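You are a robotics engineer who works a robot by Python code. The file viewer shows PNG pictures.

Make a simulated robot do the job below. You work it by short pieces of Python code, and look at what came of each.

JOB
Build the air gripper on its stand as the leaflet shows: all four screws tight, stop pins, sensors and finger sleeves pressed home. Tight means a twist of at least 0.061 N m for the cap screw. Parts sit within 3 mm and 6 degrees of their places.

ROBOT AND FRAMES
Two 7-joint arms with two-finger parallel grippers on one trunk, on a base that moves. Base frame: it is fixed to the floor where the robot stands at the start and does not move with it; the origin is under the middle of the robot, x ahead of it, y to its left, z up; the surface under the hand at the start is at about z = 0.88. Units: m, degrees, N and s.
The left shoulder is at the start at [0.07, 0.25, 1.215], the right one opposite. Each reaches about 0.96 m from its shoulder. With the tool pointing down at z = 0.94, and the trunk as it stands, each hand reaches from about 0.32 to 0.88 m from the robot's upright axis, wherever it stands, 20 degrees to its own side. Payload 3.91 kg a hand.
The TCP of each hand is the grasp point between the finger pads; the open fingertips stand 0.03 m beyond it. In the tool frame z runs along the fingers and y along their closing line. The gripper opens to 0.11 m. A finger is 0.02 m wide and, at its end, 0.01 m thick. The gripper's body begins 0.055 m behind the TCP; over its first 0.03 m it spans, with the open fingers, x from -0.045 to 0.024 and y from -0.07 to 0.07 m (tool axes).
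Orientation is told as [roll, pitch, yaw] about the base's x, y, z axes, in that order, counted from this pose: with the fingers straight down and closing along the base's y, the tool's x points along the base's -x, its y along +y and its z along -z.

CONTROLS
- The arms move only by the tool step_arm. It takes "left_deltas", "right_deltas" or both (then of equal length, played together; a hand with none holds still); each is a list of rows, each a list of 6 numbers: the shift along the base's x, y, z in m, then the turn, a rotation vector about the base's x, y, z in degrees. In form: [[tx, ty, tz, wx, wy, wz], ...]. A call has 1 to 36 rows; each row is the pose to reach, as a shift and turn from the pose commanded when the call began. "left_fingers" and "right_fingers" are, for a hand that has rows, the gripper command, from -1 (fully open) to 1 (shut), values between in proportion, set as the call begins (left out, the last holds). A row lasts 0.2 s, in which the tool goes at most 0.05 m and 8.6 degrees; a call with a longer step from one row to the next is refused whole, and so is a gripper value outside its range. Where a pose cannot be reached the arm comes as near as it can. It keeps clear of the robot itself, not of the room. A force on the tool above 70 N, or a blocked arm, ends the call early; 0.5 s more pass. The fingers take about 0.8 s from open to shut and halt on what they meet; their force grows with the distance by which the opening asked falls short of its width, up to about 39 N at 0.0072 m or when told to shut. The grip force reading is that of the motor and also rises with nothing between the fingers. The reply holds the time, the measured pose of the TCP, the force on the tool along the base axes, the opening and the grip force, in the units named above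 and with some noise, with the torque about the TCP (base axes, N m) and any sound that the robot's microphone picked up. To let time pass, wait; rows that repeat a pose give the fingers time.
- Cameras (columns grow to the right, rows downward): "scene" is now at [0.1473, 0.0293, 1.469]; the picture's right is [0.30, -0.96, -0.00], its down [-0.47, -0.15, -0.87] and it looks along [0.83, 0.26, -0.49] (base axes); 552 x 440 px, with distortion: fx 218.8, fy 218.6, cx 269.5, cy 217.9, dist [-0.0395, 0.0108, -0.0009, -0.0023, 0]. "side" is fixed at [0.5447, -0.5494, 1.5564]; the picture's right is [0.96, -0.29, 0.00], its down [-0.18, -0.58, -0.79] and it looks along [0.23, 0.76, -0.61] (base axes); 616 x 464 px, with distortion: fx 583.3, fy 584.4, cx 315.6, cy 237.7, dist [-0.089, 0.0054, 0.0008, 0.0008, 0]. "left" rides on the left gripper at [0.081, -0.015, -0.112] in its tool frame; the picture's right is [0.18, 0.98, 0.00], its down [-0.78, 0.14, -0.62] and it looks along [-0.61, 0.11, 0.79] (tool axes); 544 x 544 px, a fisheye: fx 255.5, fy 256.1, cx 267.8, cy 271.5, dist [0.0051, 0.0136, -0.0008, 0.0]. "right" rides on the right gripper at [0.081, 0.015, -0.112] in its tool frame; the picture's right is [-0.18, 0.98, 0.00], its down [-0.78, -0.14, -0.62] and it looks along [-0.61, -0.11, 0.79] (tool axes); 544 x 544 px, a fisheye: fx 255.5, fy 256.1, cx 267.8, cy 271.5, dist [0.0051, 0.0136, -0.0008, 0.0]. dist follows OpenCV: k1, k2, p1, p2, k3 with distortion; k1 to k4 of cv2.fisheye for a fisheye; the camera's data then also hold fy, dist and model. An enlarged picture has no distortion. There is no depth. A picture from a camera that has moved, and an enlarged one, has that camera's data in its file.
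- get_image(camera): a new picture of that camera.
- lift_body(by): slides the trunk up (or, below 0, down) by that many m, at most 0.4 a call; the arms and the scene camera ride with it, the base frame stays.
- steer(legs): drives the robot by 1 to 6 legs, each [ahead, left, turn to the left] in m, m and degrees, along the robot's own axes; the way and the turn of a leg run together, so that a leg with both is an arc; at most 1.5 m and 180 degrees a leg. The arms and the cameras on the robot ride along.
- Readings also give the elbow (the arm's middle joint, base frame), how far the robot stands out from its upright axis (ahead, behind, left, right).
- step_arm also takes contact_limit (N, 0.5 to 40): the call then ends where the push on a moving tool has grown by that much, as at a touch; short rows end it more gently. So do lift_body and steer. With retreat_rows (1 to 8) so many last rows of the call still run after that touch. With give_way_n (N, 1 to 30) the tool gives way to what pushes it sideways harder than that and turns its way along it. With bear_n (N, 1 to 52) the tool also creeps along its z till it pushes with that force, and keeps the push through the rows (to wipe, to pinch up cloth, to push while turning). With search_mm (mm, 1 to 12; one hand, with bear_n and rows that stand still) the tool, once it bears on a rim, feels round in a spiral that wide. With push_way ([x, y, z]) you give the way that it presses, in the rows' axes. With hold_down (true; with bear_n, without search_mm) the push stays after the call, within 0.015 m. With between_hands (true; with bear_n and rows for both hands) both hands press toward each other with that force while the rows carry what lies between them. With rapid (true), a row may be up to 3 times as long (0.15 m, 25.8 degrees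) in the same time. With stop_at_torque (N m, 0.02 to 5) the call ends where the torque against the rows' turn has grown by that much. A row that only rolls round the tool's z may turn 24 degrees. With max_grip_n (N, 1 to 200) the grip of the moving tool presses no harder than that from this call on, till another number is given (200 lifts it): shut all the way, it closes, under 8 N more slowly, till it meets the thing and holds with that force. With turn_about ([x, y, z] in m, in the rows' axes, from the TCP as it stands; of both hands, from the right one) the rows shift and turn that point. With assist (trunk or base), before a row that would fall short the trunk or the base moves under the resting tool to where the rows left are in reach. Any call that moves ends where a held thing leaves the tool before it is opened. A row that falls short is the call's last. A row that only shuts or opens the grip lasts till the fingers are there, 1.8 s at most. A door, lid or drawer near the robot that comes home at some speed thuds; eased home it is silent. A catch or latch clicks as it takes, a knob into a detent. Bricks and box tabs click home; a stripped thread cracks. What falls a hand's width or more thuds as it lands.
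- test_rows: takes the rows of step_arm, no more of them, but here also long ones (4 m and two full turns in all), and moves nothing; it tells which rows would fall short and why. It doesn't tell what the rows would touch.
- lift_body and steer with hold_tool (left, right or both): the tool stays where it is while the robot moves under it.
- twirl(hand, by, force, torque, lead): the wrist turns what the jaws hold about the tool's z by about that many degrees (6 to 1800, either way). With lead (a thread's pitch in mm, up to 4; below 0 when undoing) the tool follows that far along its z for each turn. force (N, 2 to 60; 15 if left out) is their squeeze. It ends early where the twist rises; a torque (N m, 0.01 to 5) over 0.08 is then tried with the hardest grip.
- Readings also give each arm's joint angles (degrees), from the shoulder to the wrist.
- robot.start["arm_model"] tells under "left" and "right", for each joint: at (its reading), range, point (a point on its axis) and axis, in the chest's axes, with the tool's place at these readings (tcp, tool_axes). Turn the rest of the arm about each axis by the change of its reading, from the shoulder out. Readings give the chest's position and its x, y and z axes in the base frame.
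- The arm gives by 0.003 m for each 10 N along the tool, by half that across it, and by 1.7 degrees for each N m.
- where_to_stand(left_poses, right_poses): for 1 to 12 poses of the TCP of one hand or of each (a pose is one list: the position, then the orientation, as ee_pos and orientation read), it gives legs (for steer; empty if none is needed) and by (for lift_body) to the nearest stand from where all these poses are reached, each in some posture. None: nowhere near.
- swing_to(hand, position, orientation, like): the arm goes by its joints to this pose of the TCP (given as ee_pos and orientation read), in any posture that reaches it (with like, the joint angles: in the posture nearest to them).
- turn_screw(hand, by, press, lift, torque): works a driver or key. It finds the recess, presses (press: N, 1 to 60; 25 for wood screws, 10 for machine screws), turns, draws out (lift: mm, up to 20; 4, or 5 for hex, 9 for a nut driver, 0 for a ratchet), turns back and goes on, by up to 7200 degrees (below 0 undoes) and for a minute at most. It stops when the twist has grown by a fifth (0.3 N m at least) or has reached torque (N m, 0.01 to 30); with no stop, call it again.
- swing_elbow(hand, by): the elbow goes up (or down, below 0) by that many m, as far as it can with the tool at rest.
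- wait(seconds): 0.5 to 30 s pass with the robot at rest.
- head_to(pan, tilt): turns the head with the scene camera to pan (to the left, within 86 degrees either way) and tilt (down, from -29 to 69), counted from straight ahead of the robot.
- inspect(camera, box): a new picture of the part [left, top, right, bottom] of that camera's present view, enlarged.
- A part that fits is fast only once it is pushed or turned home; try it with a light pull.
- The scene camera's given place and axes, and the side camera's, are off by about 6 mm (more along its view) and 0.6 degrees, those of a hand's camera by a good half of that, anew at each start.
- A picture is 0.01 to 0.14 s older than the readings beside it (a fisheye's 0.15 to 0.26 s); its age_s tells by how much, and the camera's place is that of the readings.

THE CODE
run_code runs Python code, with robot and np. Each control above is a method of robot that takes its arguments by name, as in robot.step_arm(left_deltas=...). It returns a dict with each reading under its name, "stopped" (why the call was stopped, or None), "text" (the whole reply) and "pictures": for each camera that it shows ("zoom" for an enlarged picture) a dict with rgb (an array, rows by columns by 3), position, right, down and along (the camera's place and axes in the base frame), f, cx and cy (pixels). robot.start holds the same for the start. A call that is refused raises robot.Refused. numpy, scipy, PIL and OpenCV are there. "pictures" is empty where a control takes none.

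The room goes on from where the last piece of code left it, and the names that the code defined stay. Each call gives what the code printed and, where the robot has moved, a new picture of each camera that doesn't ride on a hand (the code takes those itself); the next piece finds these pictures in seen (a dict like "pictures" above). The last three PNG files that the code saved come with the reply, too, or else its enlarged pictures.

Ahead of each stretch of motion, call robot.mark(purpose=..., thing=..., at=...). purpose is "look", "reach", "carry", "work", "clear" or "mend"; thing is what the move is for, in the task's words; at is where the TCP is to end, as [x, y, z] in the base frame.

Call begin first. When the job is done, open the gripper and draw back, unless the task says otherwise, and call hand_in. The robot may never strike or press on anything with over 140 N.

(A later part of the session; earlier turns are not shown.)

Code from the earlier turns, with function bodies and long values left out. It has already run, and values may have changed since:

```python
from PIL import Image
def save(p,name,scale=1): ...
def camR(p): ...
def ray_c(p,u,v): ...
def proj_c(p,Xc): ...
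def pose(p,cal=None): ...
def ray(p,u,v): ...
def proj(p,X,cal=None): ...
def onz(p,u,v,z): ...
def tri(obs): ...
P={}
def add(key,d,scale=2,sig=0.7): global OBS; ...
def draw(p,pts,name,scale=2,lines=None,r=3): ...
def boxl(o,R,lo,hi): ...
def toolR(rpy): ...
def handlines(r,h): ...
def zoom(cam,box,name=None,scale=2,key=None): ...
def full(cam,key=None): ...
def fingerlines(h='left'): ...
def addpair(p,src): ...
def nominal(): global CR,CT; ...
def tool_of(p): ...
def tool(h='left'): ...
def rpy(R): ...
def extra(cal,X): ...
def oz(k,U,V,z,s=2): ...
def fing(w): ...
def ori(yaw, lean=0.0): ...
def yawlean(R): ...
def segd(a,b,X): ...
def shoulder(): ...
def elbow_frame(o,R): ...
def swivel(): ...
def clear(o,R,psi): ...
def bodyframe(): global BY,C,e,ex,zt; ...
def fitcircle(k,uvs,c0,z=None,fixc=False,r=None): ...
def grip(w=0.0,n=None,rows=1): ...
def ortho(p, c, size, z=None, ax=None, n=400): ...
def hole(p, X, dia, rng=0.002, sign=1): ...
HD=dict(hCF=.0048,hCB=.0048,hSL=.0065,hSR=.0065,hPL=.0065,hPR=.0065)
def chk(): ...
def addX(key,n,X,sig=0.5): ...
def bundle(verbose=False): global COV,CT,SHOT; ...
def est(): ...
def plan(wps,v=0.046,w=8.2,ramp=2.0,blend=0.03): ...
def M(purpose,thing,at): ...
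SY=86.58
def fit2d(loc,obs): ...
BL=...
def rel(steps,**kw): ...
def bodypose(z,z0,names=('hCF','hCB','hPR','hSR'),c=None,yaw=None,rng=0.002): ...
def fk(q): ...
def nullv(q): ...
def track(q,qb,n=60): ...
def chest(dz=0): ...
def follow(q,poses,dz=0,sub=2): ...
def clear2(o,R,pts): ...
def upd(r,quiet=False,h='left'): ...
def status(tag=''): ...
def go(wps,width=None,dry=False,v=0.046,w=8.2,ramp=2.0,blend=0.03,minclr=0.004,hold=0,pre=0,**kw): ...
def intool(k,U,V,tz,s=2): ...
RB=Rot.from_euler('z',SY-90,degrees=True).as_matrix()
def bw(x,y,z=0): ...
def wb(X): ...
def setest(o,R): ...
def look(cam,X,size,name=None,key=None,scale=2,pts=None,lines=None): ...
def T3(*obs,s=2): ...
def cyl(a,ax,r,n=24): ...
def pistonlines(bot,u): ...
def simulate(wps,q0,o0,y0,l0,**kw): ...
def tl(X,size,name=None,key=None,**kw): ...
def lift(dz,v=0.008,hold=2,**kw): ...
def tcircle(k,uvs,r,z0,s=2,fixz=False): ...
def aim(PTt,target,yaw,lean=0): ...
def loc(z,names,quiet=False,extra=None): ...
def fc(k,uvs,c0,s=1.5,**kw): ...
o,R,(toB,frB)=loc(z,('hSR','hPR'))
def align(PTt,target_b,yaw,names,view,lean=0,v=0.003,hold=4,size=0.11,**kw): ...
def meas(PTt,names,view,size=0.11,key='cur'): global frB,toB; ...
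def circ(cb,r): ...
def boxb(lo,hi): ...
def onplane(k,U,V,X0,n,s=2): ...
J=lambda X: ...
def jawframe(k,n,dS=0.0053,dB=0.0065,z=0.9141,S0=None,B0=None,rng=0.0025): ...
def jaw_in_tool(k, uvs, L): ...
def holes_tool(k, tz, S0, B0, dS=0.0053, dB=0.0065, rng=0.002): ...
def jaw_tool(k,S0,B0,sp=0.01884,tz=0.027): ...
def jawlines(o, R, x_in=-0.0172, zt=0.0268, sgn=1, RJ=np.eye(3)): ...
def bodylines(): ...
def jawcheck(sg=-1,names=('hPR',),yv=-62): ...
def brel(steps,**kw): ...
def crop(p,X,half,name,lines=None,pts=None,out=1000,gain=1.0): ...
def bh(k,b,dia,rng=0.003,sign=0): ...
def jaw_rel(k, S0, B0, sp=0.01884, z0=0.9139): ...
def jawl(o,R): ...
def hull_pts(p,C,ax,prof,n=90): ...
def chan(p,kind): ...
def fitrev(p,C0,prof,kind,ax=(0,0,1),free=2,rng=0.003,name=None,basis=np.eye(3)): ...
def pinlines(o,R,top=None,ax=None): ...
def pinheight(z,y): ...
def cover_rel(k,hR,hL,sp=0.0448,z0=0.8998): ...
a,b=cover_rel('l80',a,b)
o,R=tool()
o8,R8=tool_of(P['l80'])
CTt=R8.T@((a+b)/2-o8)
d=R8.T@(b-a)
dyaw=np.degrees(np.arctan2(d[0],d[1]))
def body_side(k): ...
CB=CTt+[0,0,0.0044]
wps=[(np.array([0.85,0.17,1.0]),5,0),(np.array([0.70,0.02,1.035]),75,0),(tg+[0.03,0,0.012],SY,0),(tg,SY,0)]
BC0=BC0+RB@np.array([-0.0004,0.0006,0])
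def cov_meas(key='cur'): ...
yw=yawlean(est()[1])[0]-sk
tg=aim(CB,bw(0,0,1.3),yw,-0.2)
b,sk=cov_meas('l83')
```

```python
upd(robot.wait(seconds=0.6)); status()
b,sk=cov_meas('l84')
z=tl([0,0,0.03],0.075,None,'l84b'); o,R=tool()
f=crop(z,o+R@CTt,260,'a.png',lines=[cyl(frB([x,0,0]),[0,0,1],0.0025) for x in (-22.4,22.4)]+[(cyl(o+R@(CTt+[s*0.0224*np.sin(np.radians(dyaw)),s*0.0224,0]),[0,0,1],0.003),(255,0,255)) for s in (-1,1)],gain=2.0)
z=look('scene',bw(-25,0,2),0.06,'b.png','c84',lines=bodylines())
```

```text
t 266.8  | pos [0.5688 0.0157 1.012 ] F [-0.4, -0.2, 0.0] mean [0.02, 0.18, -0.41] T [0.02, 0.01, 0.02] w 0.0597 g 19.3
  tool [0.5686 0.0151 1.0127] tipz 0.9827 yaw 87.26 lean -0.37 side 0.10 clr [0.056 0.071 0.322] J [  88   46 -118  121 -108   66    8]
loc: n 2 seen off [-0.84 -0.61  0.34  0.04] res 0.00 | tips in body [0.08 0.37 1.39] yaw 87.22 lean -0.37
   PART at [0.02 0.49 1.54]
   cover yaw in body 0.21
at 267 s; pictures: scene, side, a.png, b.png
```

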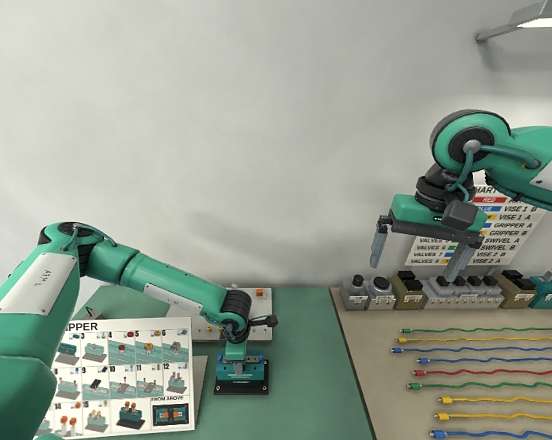

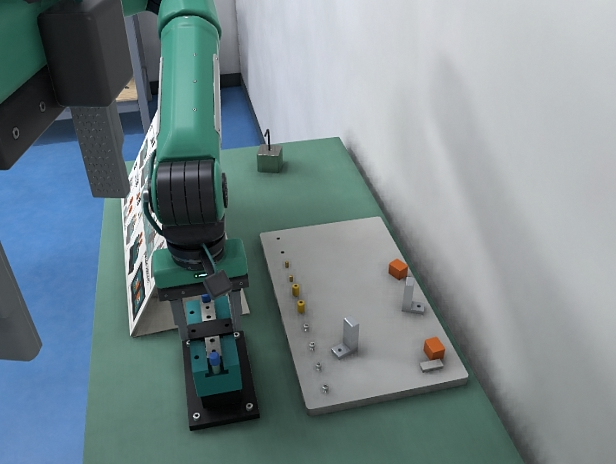

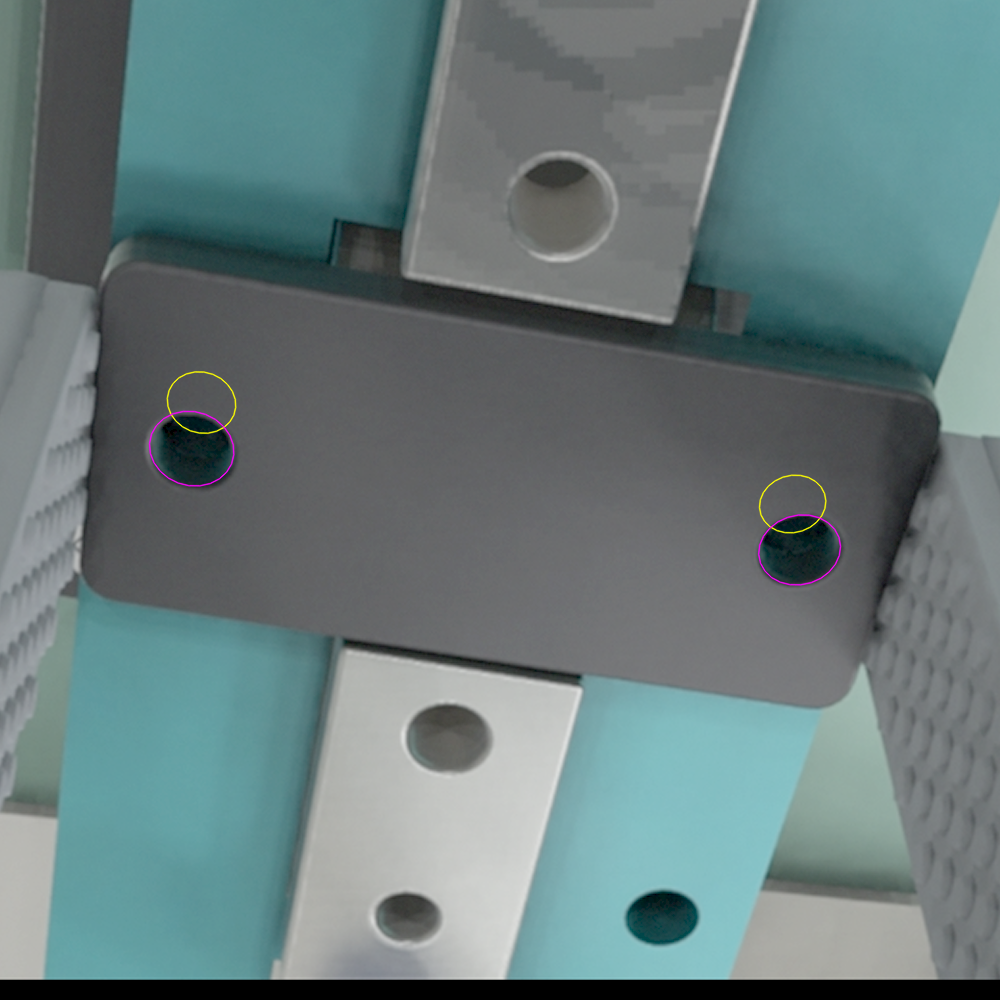

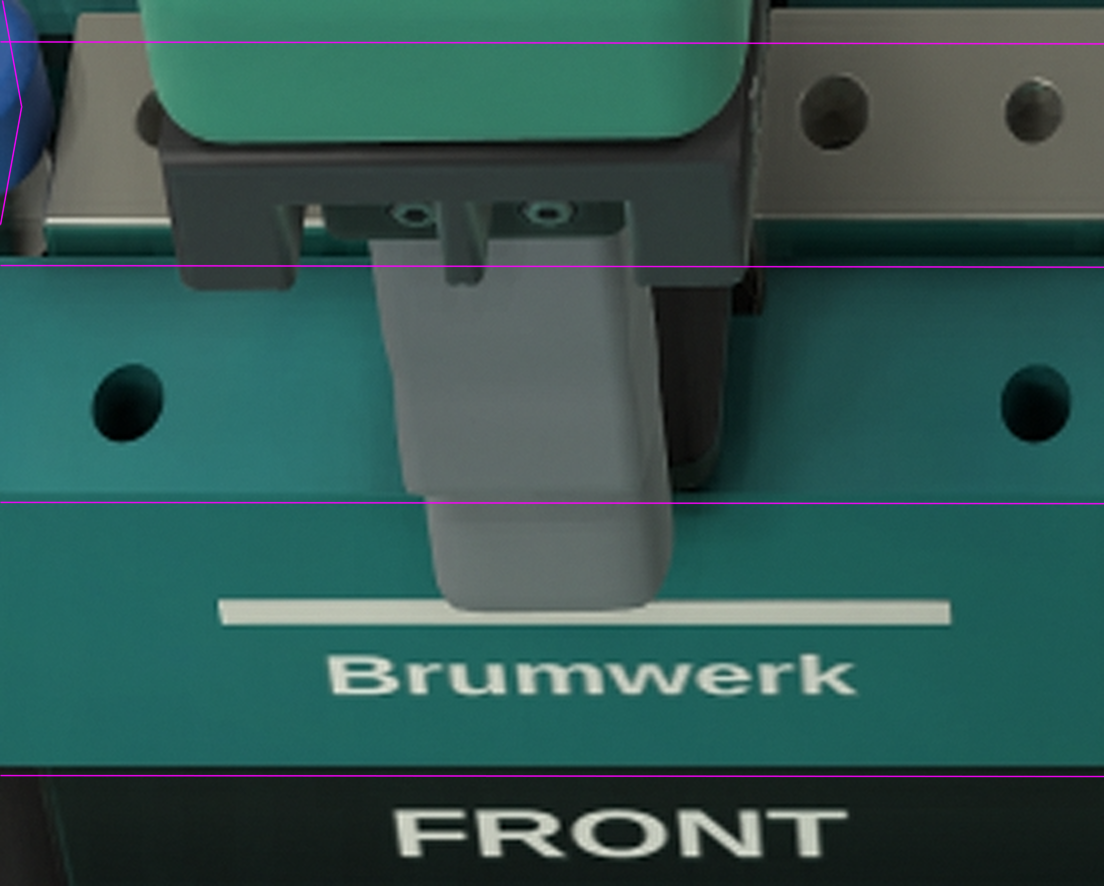

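```python
r=brel([[0,-0.4,-0.1],[0,-0.5,-0.5],[0,-0.5,-1.0],[0,-0.5,-1.5],[0,-0.5,-2.0],[0,-0.5,-2.4],[0,-0.5,-2.4],[0,-0.5,-2.4]],contact_limit=3)
upd(robot.wait(seconds=0.5))
b,sk=cov_meas('l84')
z=look('side',bw(0,0,2),0.08,'b.png','s85',lines=[cyl(bw(x,0,4.4),[0,0,1],0.003) for x in (-22.4,22.4)])
for x in (-22.4,22.4): print(bh('s85',(x,0,4.4),.006,rng=0.002))
print(bh('s85',(-22.4,41.9,0),.0065),bh('s85',(-22.4,-41.9,0),.0065))
```

```text
t 268.6 STOP stopped in row 7 (left hand): the force on the tool changed by as much as was asked; the commanded pose now li | pos [0.5692 0.0154 1.012 ] F [0.0, -0.1, -0.8] mean None T [0.01, 0.04, 0.0] w 0.0597 g 19.4
  tool [0.569  0.0148 1.0126] tipz 0.9826 yaw 87.25 lean -0.37 side 0.09 clr [0.056 0.072 0.322] J [  88   46 -118  121 -108   66    8]
t 269.2  | pos [0.569  0.0155 1.0119] F [0.9, -0.2, -0.1] mean [0.1, 0.11, 0.0] T [0.01, 0.01, 0.04] w 0.0597 g 19.2
loc: n 2 seen off [-0.71 -0.65  0.24  0.04] res 0.00 | tips in body [0.26 0.24 1.4 ] yaw 87.22 lean -0.37
   PART at [0.2  0.36 1.55]
   cover yaw in body 0.22
(array([-22.42,   1.66,   4.4 ]), np.float64(6.28), np.float64(7.1))
(array([22.81,  1.96,  4.4 ]), np.float64(6.0), np.float64(6.4))
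(array([-22.44,  42.18,   0.  ]), np.float64(6.53), np.float64(12.2)) (array([-22.31, -41.92,   0.  ]), np.float64(6.53), np.float64(9.6))
at 269 s; pictures: scene, side, b.png
```

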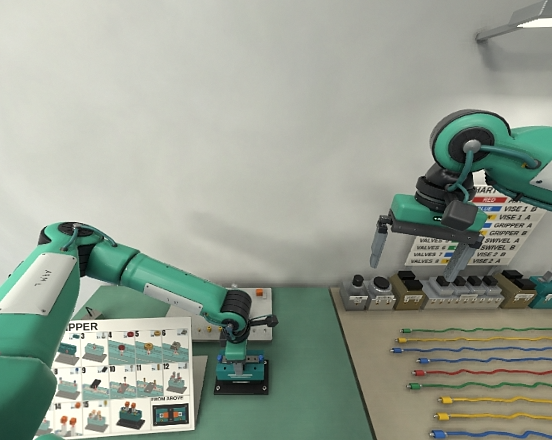

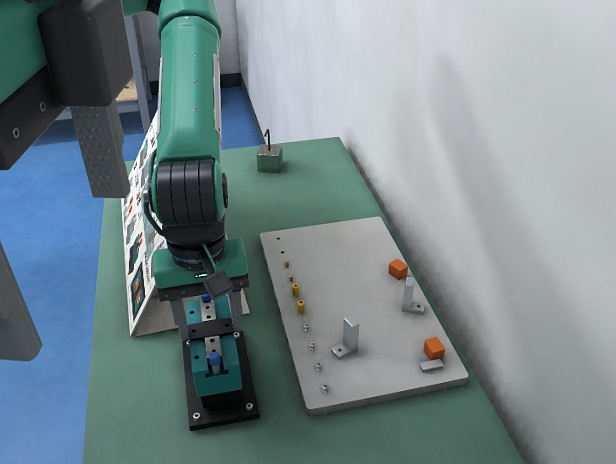

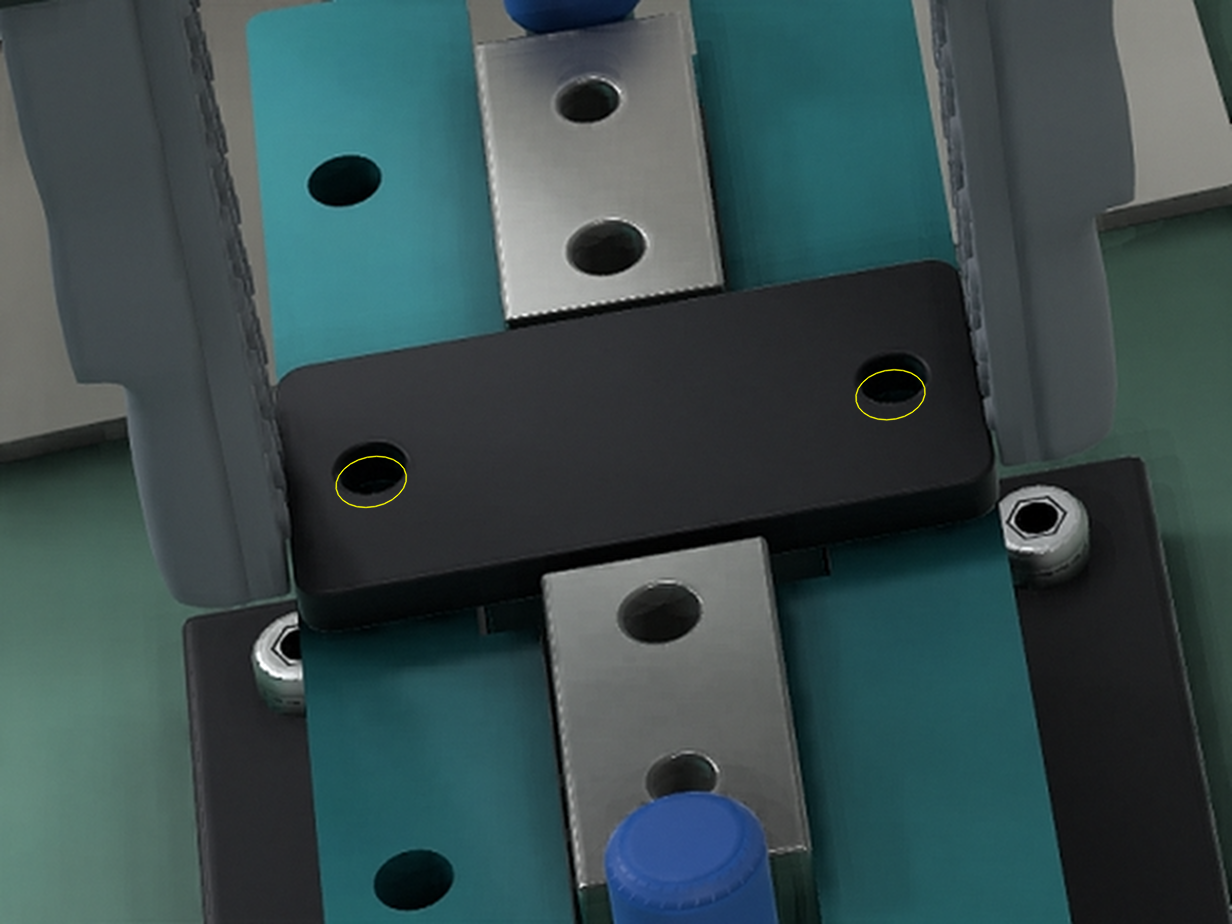

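```python
f1=crop(P['l63'],bw(0,0,0),90,'a.png',gain=1.5)
f2=crop(P['s79b'],bw(0,0,0),75,'b.png',gain=1.3)
f3=crop(P['c59'],bw(0,0,0),50,'c.png',gain=1.3)
```

```text
at 269 s; pictures: a.png, b.png, c.png
```

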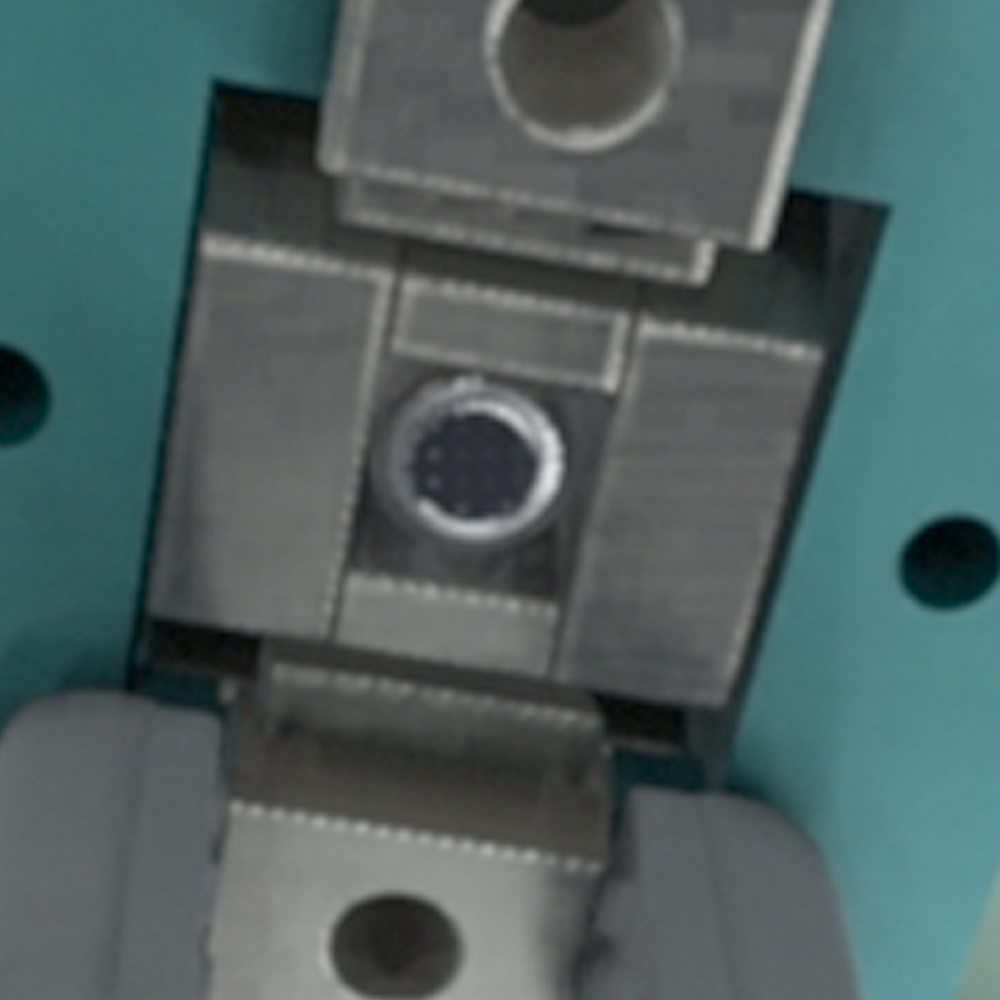

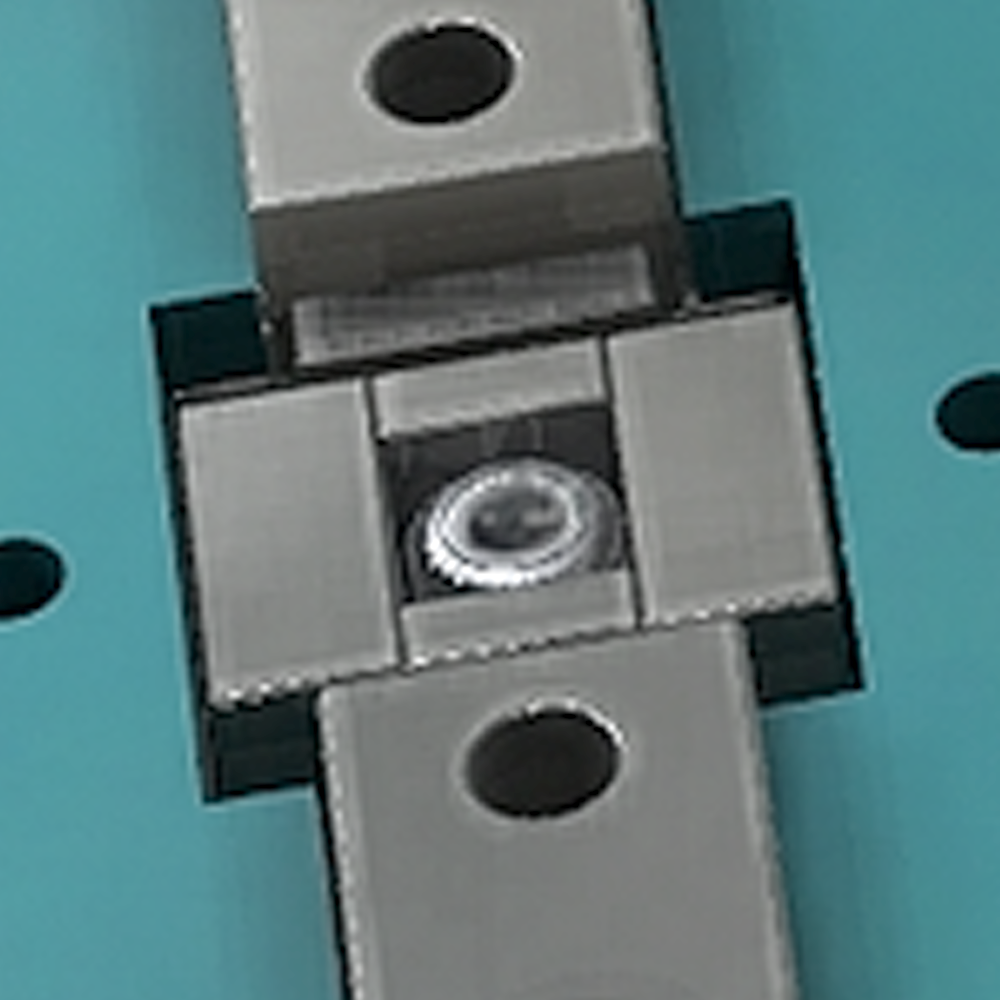

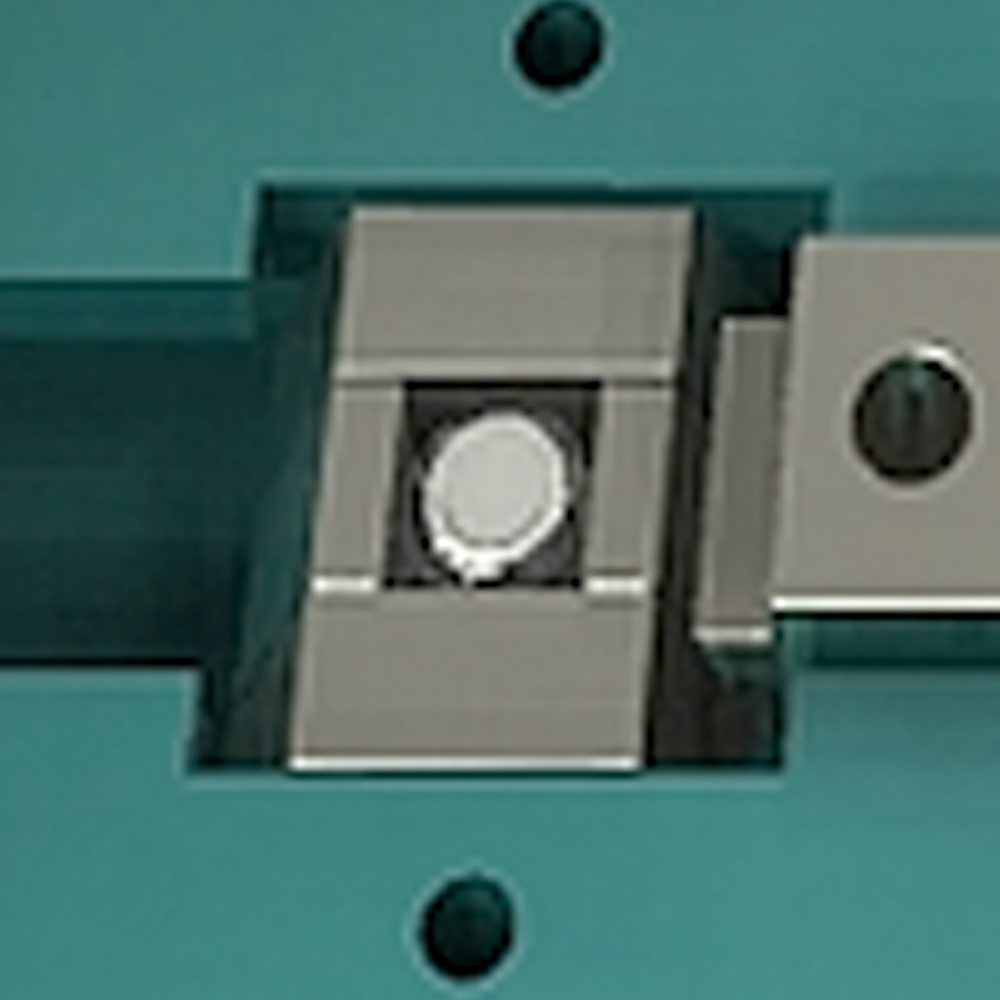

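```python
def offs(k):
    d=[]
    for n in ('hCF','hCB'):
        X,dd,s=hole(P[k],bw(*(BL[n]*1e3)),HD[n],0.003,sign=0); d.append(X-bw(*(BL[n]*1e3)))
    return np.mean(d,0)
OF={k:offs(k) for k in ('l63','s79b','c59')}; print(OF)
FF={'l63':f1,'s79b':f2,'c59':f3}
def trib(*obs):
    A=np.zeros((3,3)); bb=np.zeros(3); rs=[]
    for k,U,V in obs:
        o,d=ray(P[k],*FF[k](U,V)); o=o-OF[k]; Mm=np.eye(3)-np.outer(d,d); A+=Mm; bb+=Mm@o; rs.append((o,Mm))
    X=np.linalg.solve(A,bb); return wb(X).round(2),[round(1000*np.linalg.norm(Mm@(X-o)),2) for o,Mm in rs]
print('wedge back right',trib(('l63',203,237),('s79b',836,603),('c59',693,208)))
print('wedge front right',trib(('l63',822,345),('s79b',213,704),('c59',642,770)))
print('wedge back left',trib(('l63',148,615),('s79b',797,302),('c59',352,207)))
print('wedge front left',trib(('l63',726,708),('s79b',178,402),('c59',290,770)))
print('rod',trib(('l63',476,465),('s79b',520,517),('c59',499,481)))
print('noseR',trib(('l63',337,220),('c59',721,318)),trib(('l63',708,284),('c59',694,640)))
print('noseL',trib(('l63',268,668),('s79b',655,302)),trib(('l63',603,722),('s79b',298,368)))
print('jawR top',trib(('l63',318,170),('c59',803,238),('s79b',745,620)),trib(('l63',770,250),('c59',770,610),('s79b',318,690)))
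```

```text
{'l63': array([ 0.001 , -0.0008,  0.    ]), 's79b': array([0.0001, 0.0003, 0.    ]), 'c59': array([ 0.0014, -0.0007,  0.    ])}
wedge back right (array([14.36, -8.35, -1.65]), [np.float64(0.2), np.float64(0.27), np.float64(0.27)])
wedge front right (array([-14.01,  -8.35,  -1.77]), [np.float64(0.11), np.float64(0.08), np.float64(0.06)])
wedge back left (array([14.4 , 10.63, -1.41]), [np.float64(0.27), np.float64(0.15), np.float64(0.18)])
wedge front left (array([-14.24,  10.41,  -1.27]), [np.float64(0.28), np.float64(0.19), np.float64(0.12)])
rod (array([ 0.48,  0.73, -2.29]), [np.float64(0.45), np.float64(0.16), np.float64(0.38)])
noseR (array([  8.53, -10.41,  -0.96]), [np.float64(0.05), np.float64(0.05)]) (array([ -8.03, -10.59,  -0.83]), [np.float64(0.04), np.float64(0.04)])
noseL (array([ 8.04, 12.41, -1.72]), [np.float64(0.02), np.float64(0.02)]) (array([-8.65, 12.46, -2.14]), [np.float64(0.08), np.float64(0.08)])
jawR top (array([  9.96, -14.87,   4.66]), [np.float64(0.24), np.float64(0.29), np.float64(0.16)]) (array([ -9.24, -14.96,   4.88]), [np.float64(0.07), np.float64(0.12), np.float64(0.14)])
at 269 s; pictures: none, as the robot has not moved
```

```python
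def covlines(y0,z0,x0=0,th=4.4):
    L=[]
    for zz in (z0,z0+th):
        pts=[]
        for cx,cy,a0 in ((26.8,10.73,0),(-26.8,10.73,90),(-26.8,-10.73,180),(26.8,-10.73,270)):
            pts+=[bw(x0+cx+3*np.cos(np.radians(a0+t)),y0+cy+3*np.sin(np.radians(a0+t)),zz) for t in np.linspace(0,90,7)]
        L.append(np.array(pts+pts[:1]))
    return L
z=look('scene',bw(-27,-12,2),0.03,None,'c85')
d=[]
for n in ('hSR',):
    pass
zz=look('scene',bw(-25,0,2),0.1,None,'c85w')
oc=np.mean([hole(zz,bw(*(BL[n]*1e3)),HD[n],0.003,sign=0)[0]-bw(*(BL[n]*1e3)) for n in ('hSL','hSR')],0); print(oc)
sh=lambda Ls,d:[((l[0]+d,l[1]) if isinstance(l,tuple) else l+d) for l in Ls]
f=crop(z,bw(-27,-12,2)+oc,90,'a.png',lines=sh(covlines(0.36,1.5)+bodylines(),oc),gain=2)
f=crop(z,bw(-27,-12,2)+oc,90,'b.png',gain=2)
z=look('side',bw(-25,-12,2),0.03,None,'s85b')
f=crop(z,bw(-25,-12,2),150,'c.png',lines=covlines(0.36+0.13,1.5)+bodylines(),gain=2)
```

```text
[ 0.0006 -0.0008  0.    ]
at 269 s; pictures: a.png, b.png, c.png
```

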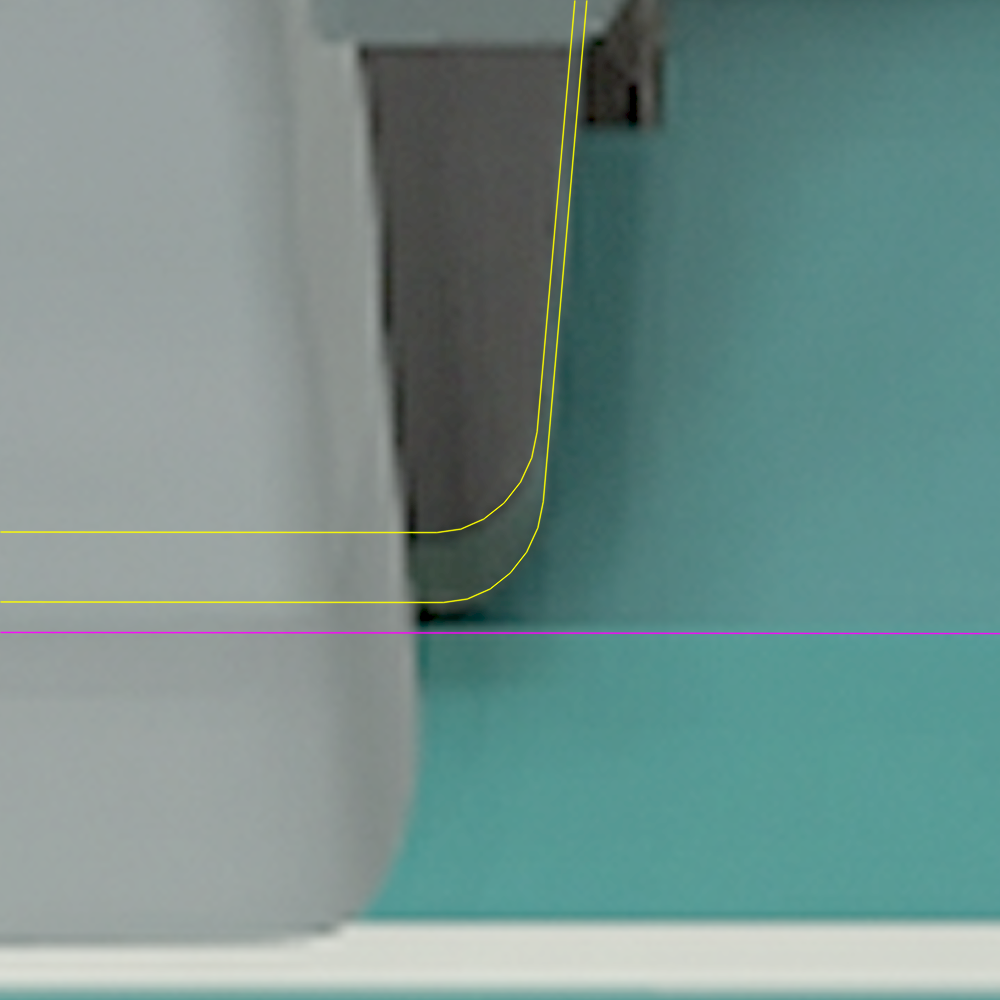

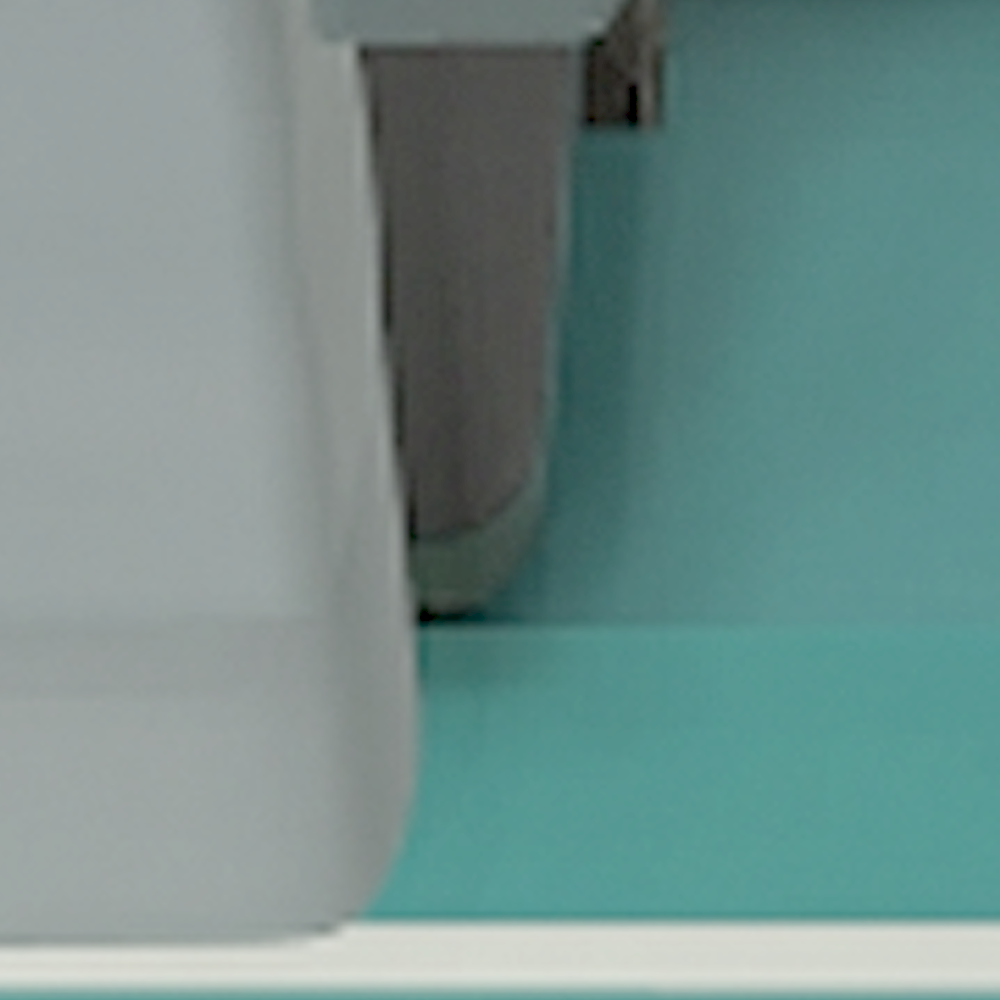

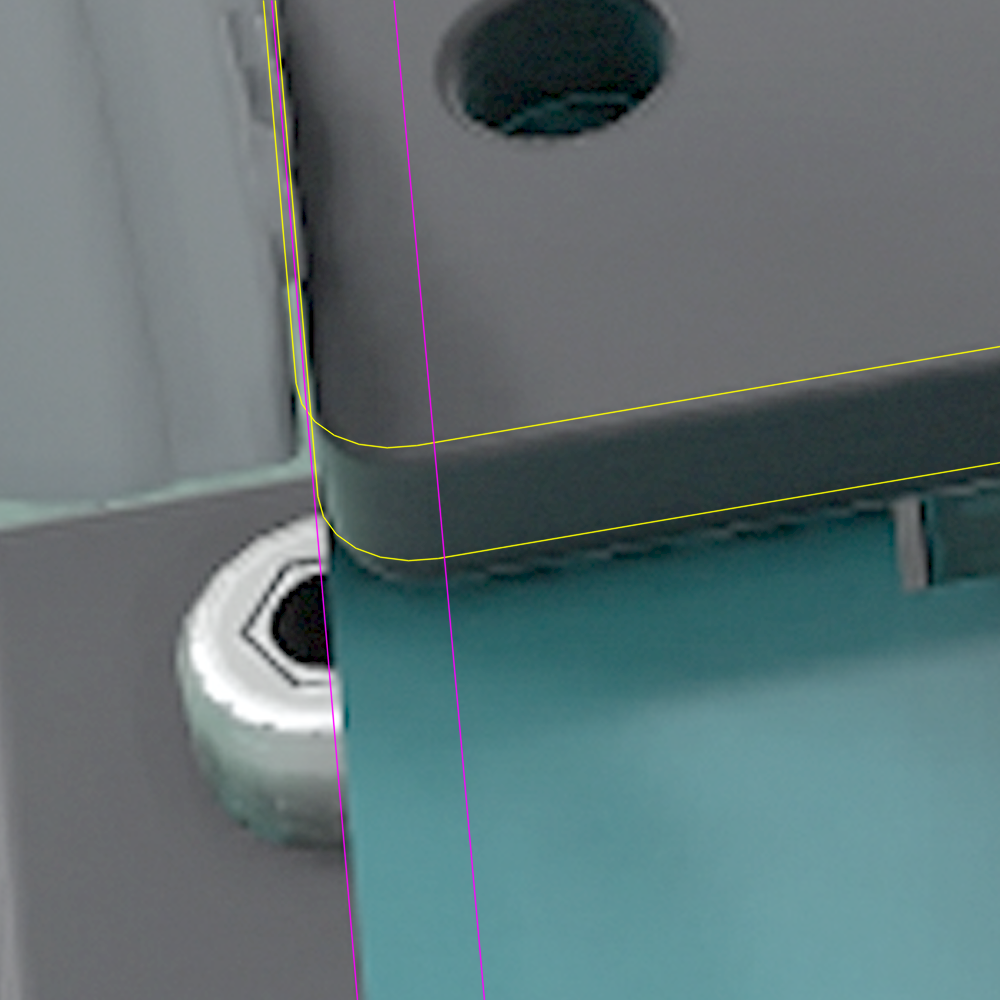

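```python
print(r['stopped'])
r=brel([[-0.1,-0.2,-0.7],[-0.1,-0.3,-1.4]]+[[-0.1,-0.3,-1.4]]*4)
b,sk=cov_meas('l84')
z=look('side',bw(0,0,2),0.08,'b.png','s86',lines=[cyl(bw(x,0,4.4),[0,0,1],0.003) for x in (-22.4,22.4)])
for x in (-22.4,22.4): print(bh('s86',(x,0,4.4),.006,rng=0.002))
```

```text
stopped in row 7 (left hand): the force on the tool changed by as much as was asked; the commanded pose now lies on the row's line, as far along as the tool got
t 270.4  | pos [0.5681 0.0153 1.0128] F [0.1, 1.3, 5.0] mean [-0.3, 0.88, 4.25] T [0.05, -0.11, 0.03] w 0.0597 g 19.3
  tool [0.5675 0.0136 1.0117] tipz 0.9817 yaw 87.25 lean -0.20 side -0.25 clr [0.056 0.073 0.324] J [  87   46 -118  121 -109   66    8]
loc: n 2 seen off [-1.26 -1.84 -0.42  0.04] res 0.01 | tips in body [-0.36  0.16  1.09] yaw 87.22 lean -0.20
   PART at [-0.43  0.28  1.24]
   cover yaw in body 0.21
(array([-23.02,   1.3 ,   4.4 ]), np.float64(6.2), np.float64(7.3))
(array([22.18,  1.74,  4.4 ]), np.float64(5.97), np.float64(6.5))
at 270 s; pictures: scene, side, b.png
```

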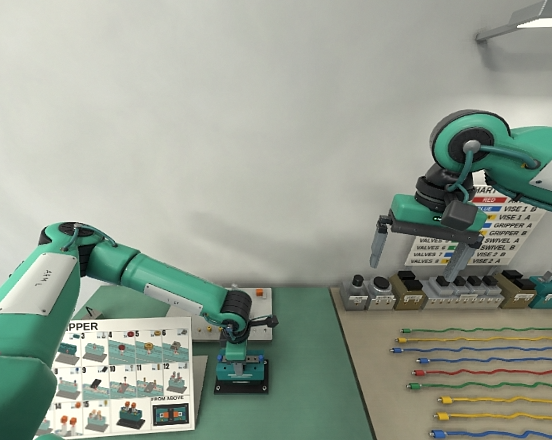

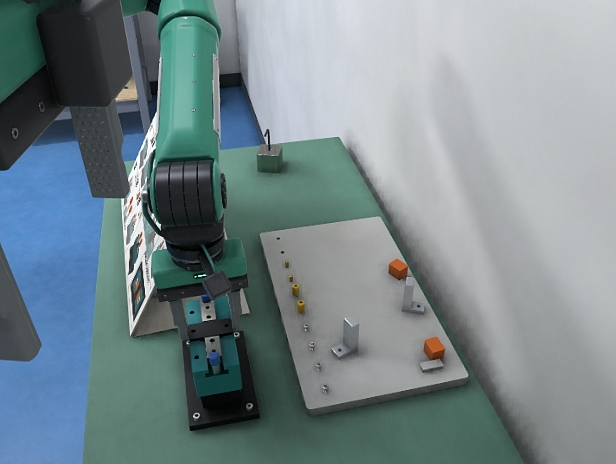

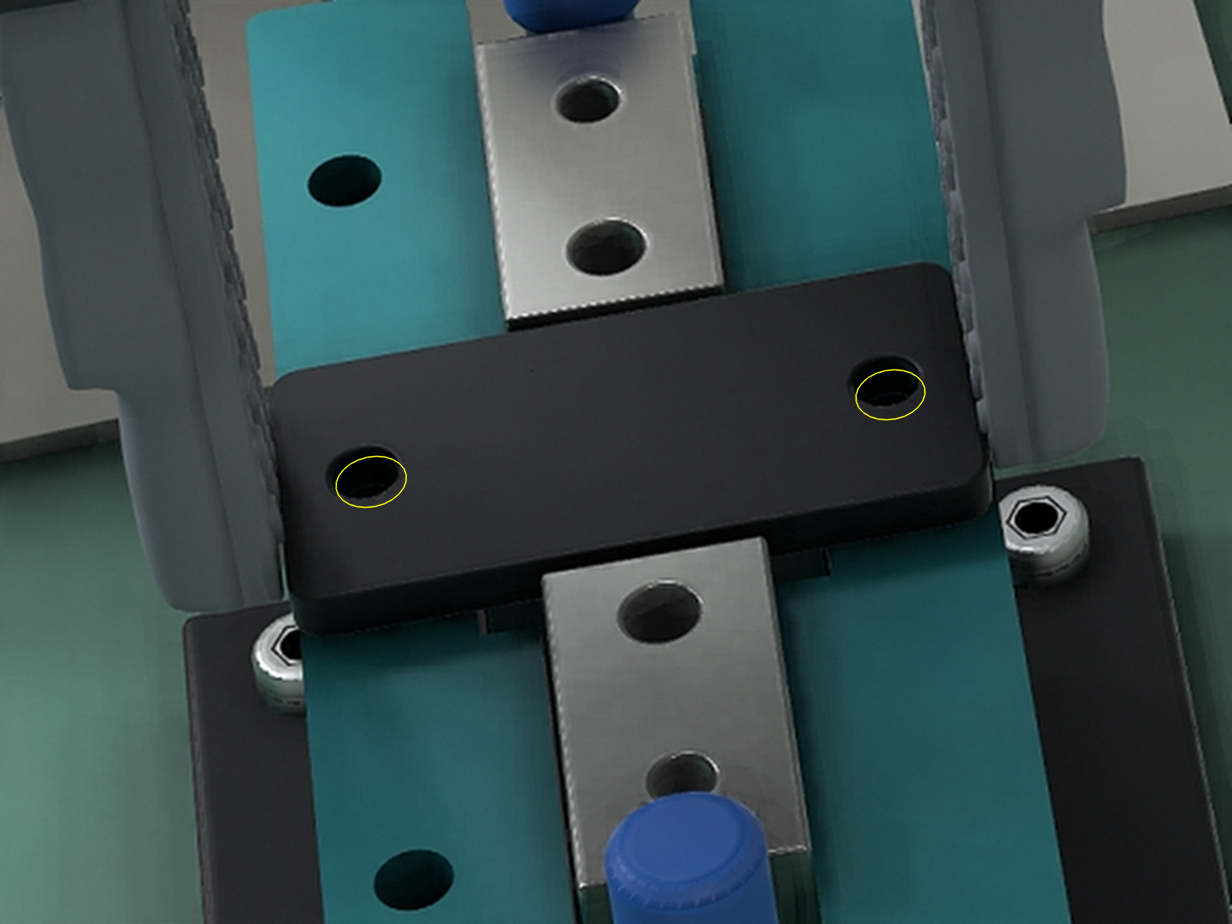

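```python
r=brel([[0.2,-0.2,0.6],[0.3,-0.3,1.0]]+[[0.3,-0.3,1.0]]*4)
b,sk=cov_meas('l84')
z=look('side',bw(0,0,2),0.08,None,'s86')
for x in (-22.4,22.4): print(bh('s86',(x,0,5.2),.006,rng=0.002))
```

```text
t 271.7  | pos [0.5694 0.0153 1.0135] F [-0.9, 0.2, 2.3] mean [-0.65, 0.6, 2.47] T [0.01, -0.05, 0.03] w 0.0597 g 19.1
  tool [0.5697 0.0137 1.0126] tipz 0.9826 yaw 87.27 lean -0.20 side -0.11 clr [0.056 0.073 0.321] J [  87   46 -118  121 -108   66    8]
loc: n 2 seen off [-0.06 -1.41  0.47  0.07] res 0.01 | tips in body [ 0.59 -0.1   1.15] yaw 87.20 lean -0.20
   PART at [0.52 0.02 1.29]
   cover yaw in body 0.20
(array([-22.04,   0.37,   5.2 ]), np.float64(6.25), np.float64(7.1))
(array([23.15,  0.72,  5.2 ]), np.float64(5.93), np.float64(6.4))
at 272 s; pictures: scene, side, 811_zoom.png, 813_zoom.png
```

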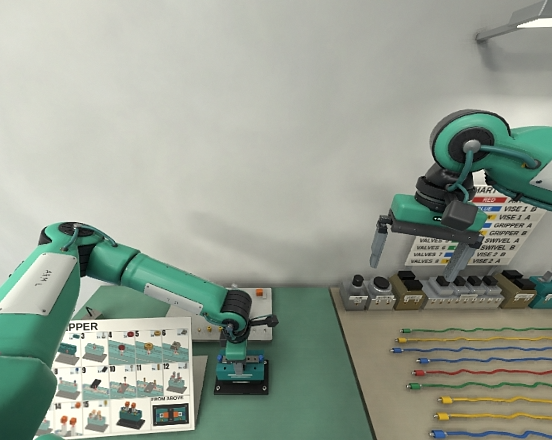

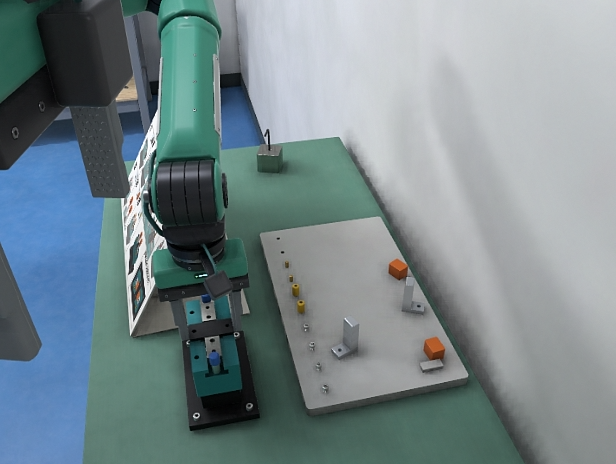

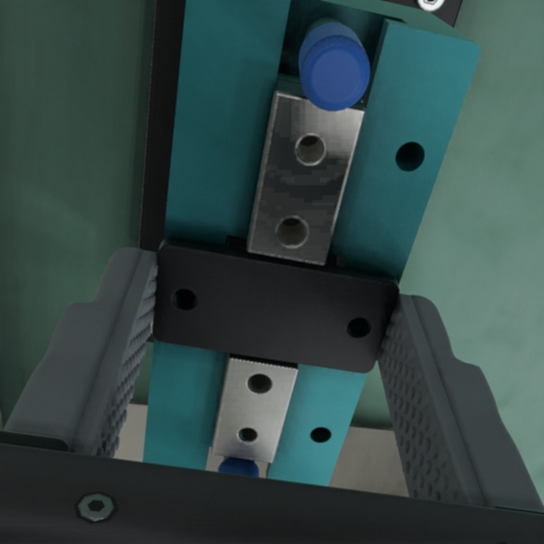

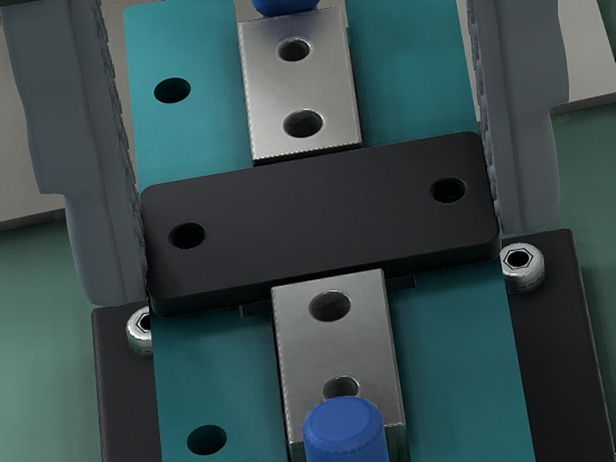

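```python
M('clear','cover',tool()[0])
r=brel([[-0.2,0,0.3]]*4,left_fingers=fing(0.068),max_grip_n=200)
b=meas(CB,('hSR','hSL'),(0,-3,0),size=0.13,key='l87')
z=tl([0,0,0.03],0.075,None,'l87b')
for x in (-22.4,22.4):
    X,d,s=hole(z,frB([x,0,4.4]),0.006,0.002,sign=0); print('hand',toB(X).round(2),round(d*1e3,2),round(s,1))
f=crop(z,frB([0,0,4.4]),260,'a.png',lines=[cyl(frB([x,0,4.4]),[0,0,1],0.003) for x in (-22.4,22.4)],gain=2.0)
z=look('side',bw(0,0,2),0.08,'b.png','s87',lines=[cyl(bw(x,0,4.4),[0,0,1],0.003) for x in (-22.4,22.4)])
for x in (-22.4,22.4): print('side',bh('s87',(x,0,4.4),.006,rng=0.002))
z=look('scene',bw(-27,-12,2),0.03,None,'c87')
f=crop(z,bw(-27,-12,2)+oc,90,'c.png',lines=sh(covlines(0,0)+bodylines(),oc),gain=2)
```

```text
t 272.9  | pos [0.5696 0.0145 1.0116] F [-0.3, -0.2, -0.7] mean [0.15, -0.05, -0.2] T [-0.02, -0.03, 0.04] w 0.0675 g 0.1
  tool [0.5707 0.014  1.011 ] tipz 0.9810 yaw 87.22 lean -0.19 side -0.11 clr [0.055 0.073 0.32 ] J [  87   46 -118  121 -108   66    8]
loc: n 2 seen off [ 0.87 -1.14 -0.32  0.03] res 0.01 | tips in body [ 0.61 -0.13  0.35] yaw 87.19 lean -0.19
   PART at [ 0.54 -0.02  0.49]
hand [-22.24   0.71   4.4 ] 6.21 6.2
hand [22.81  1.25  4.4 ] 6.12 5.2
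side (array([-22.07,   0.98,   4.4 ]), np.float64(6.25), np.float64(7.4))
side (array([23.14,  1.5 ,  4.4 ]), np.float64(5.93), np.float64(6.5))
at 273 s; pictures: scene, side, a.png, b.png, c.png
```

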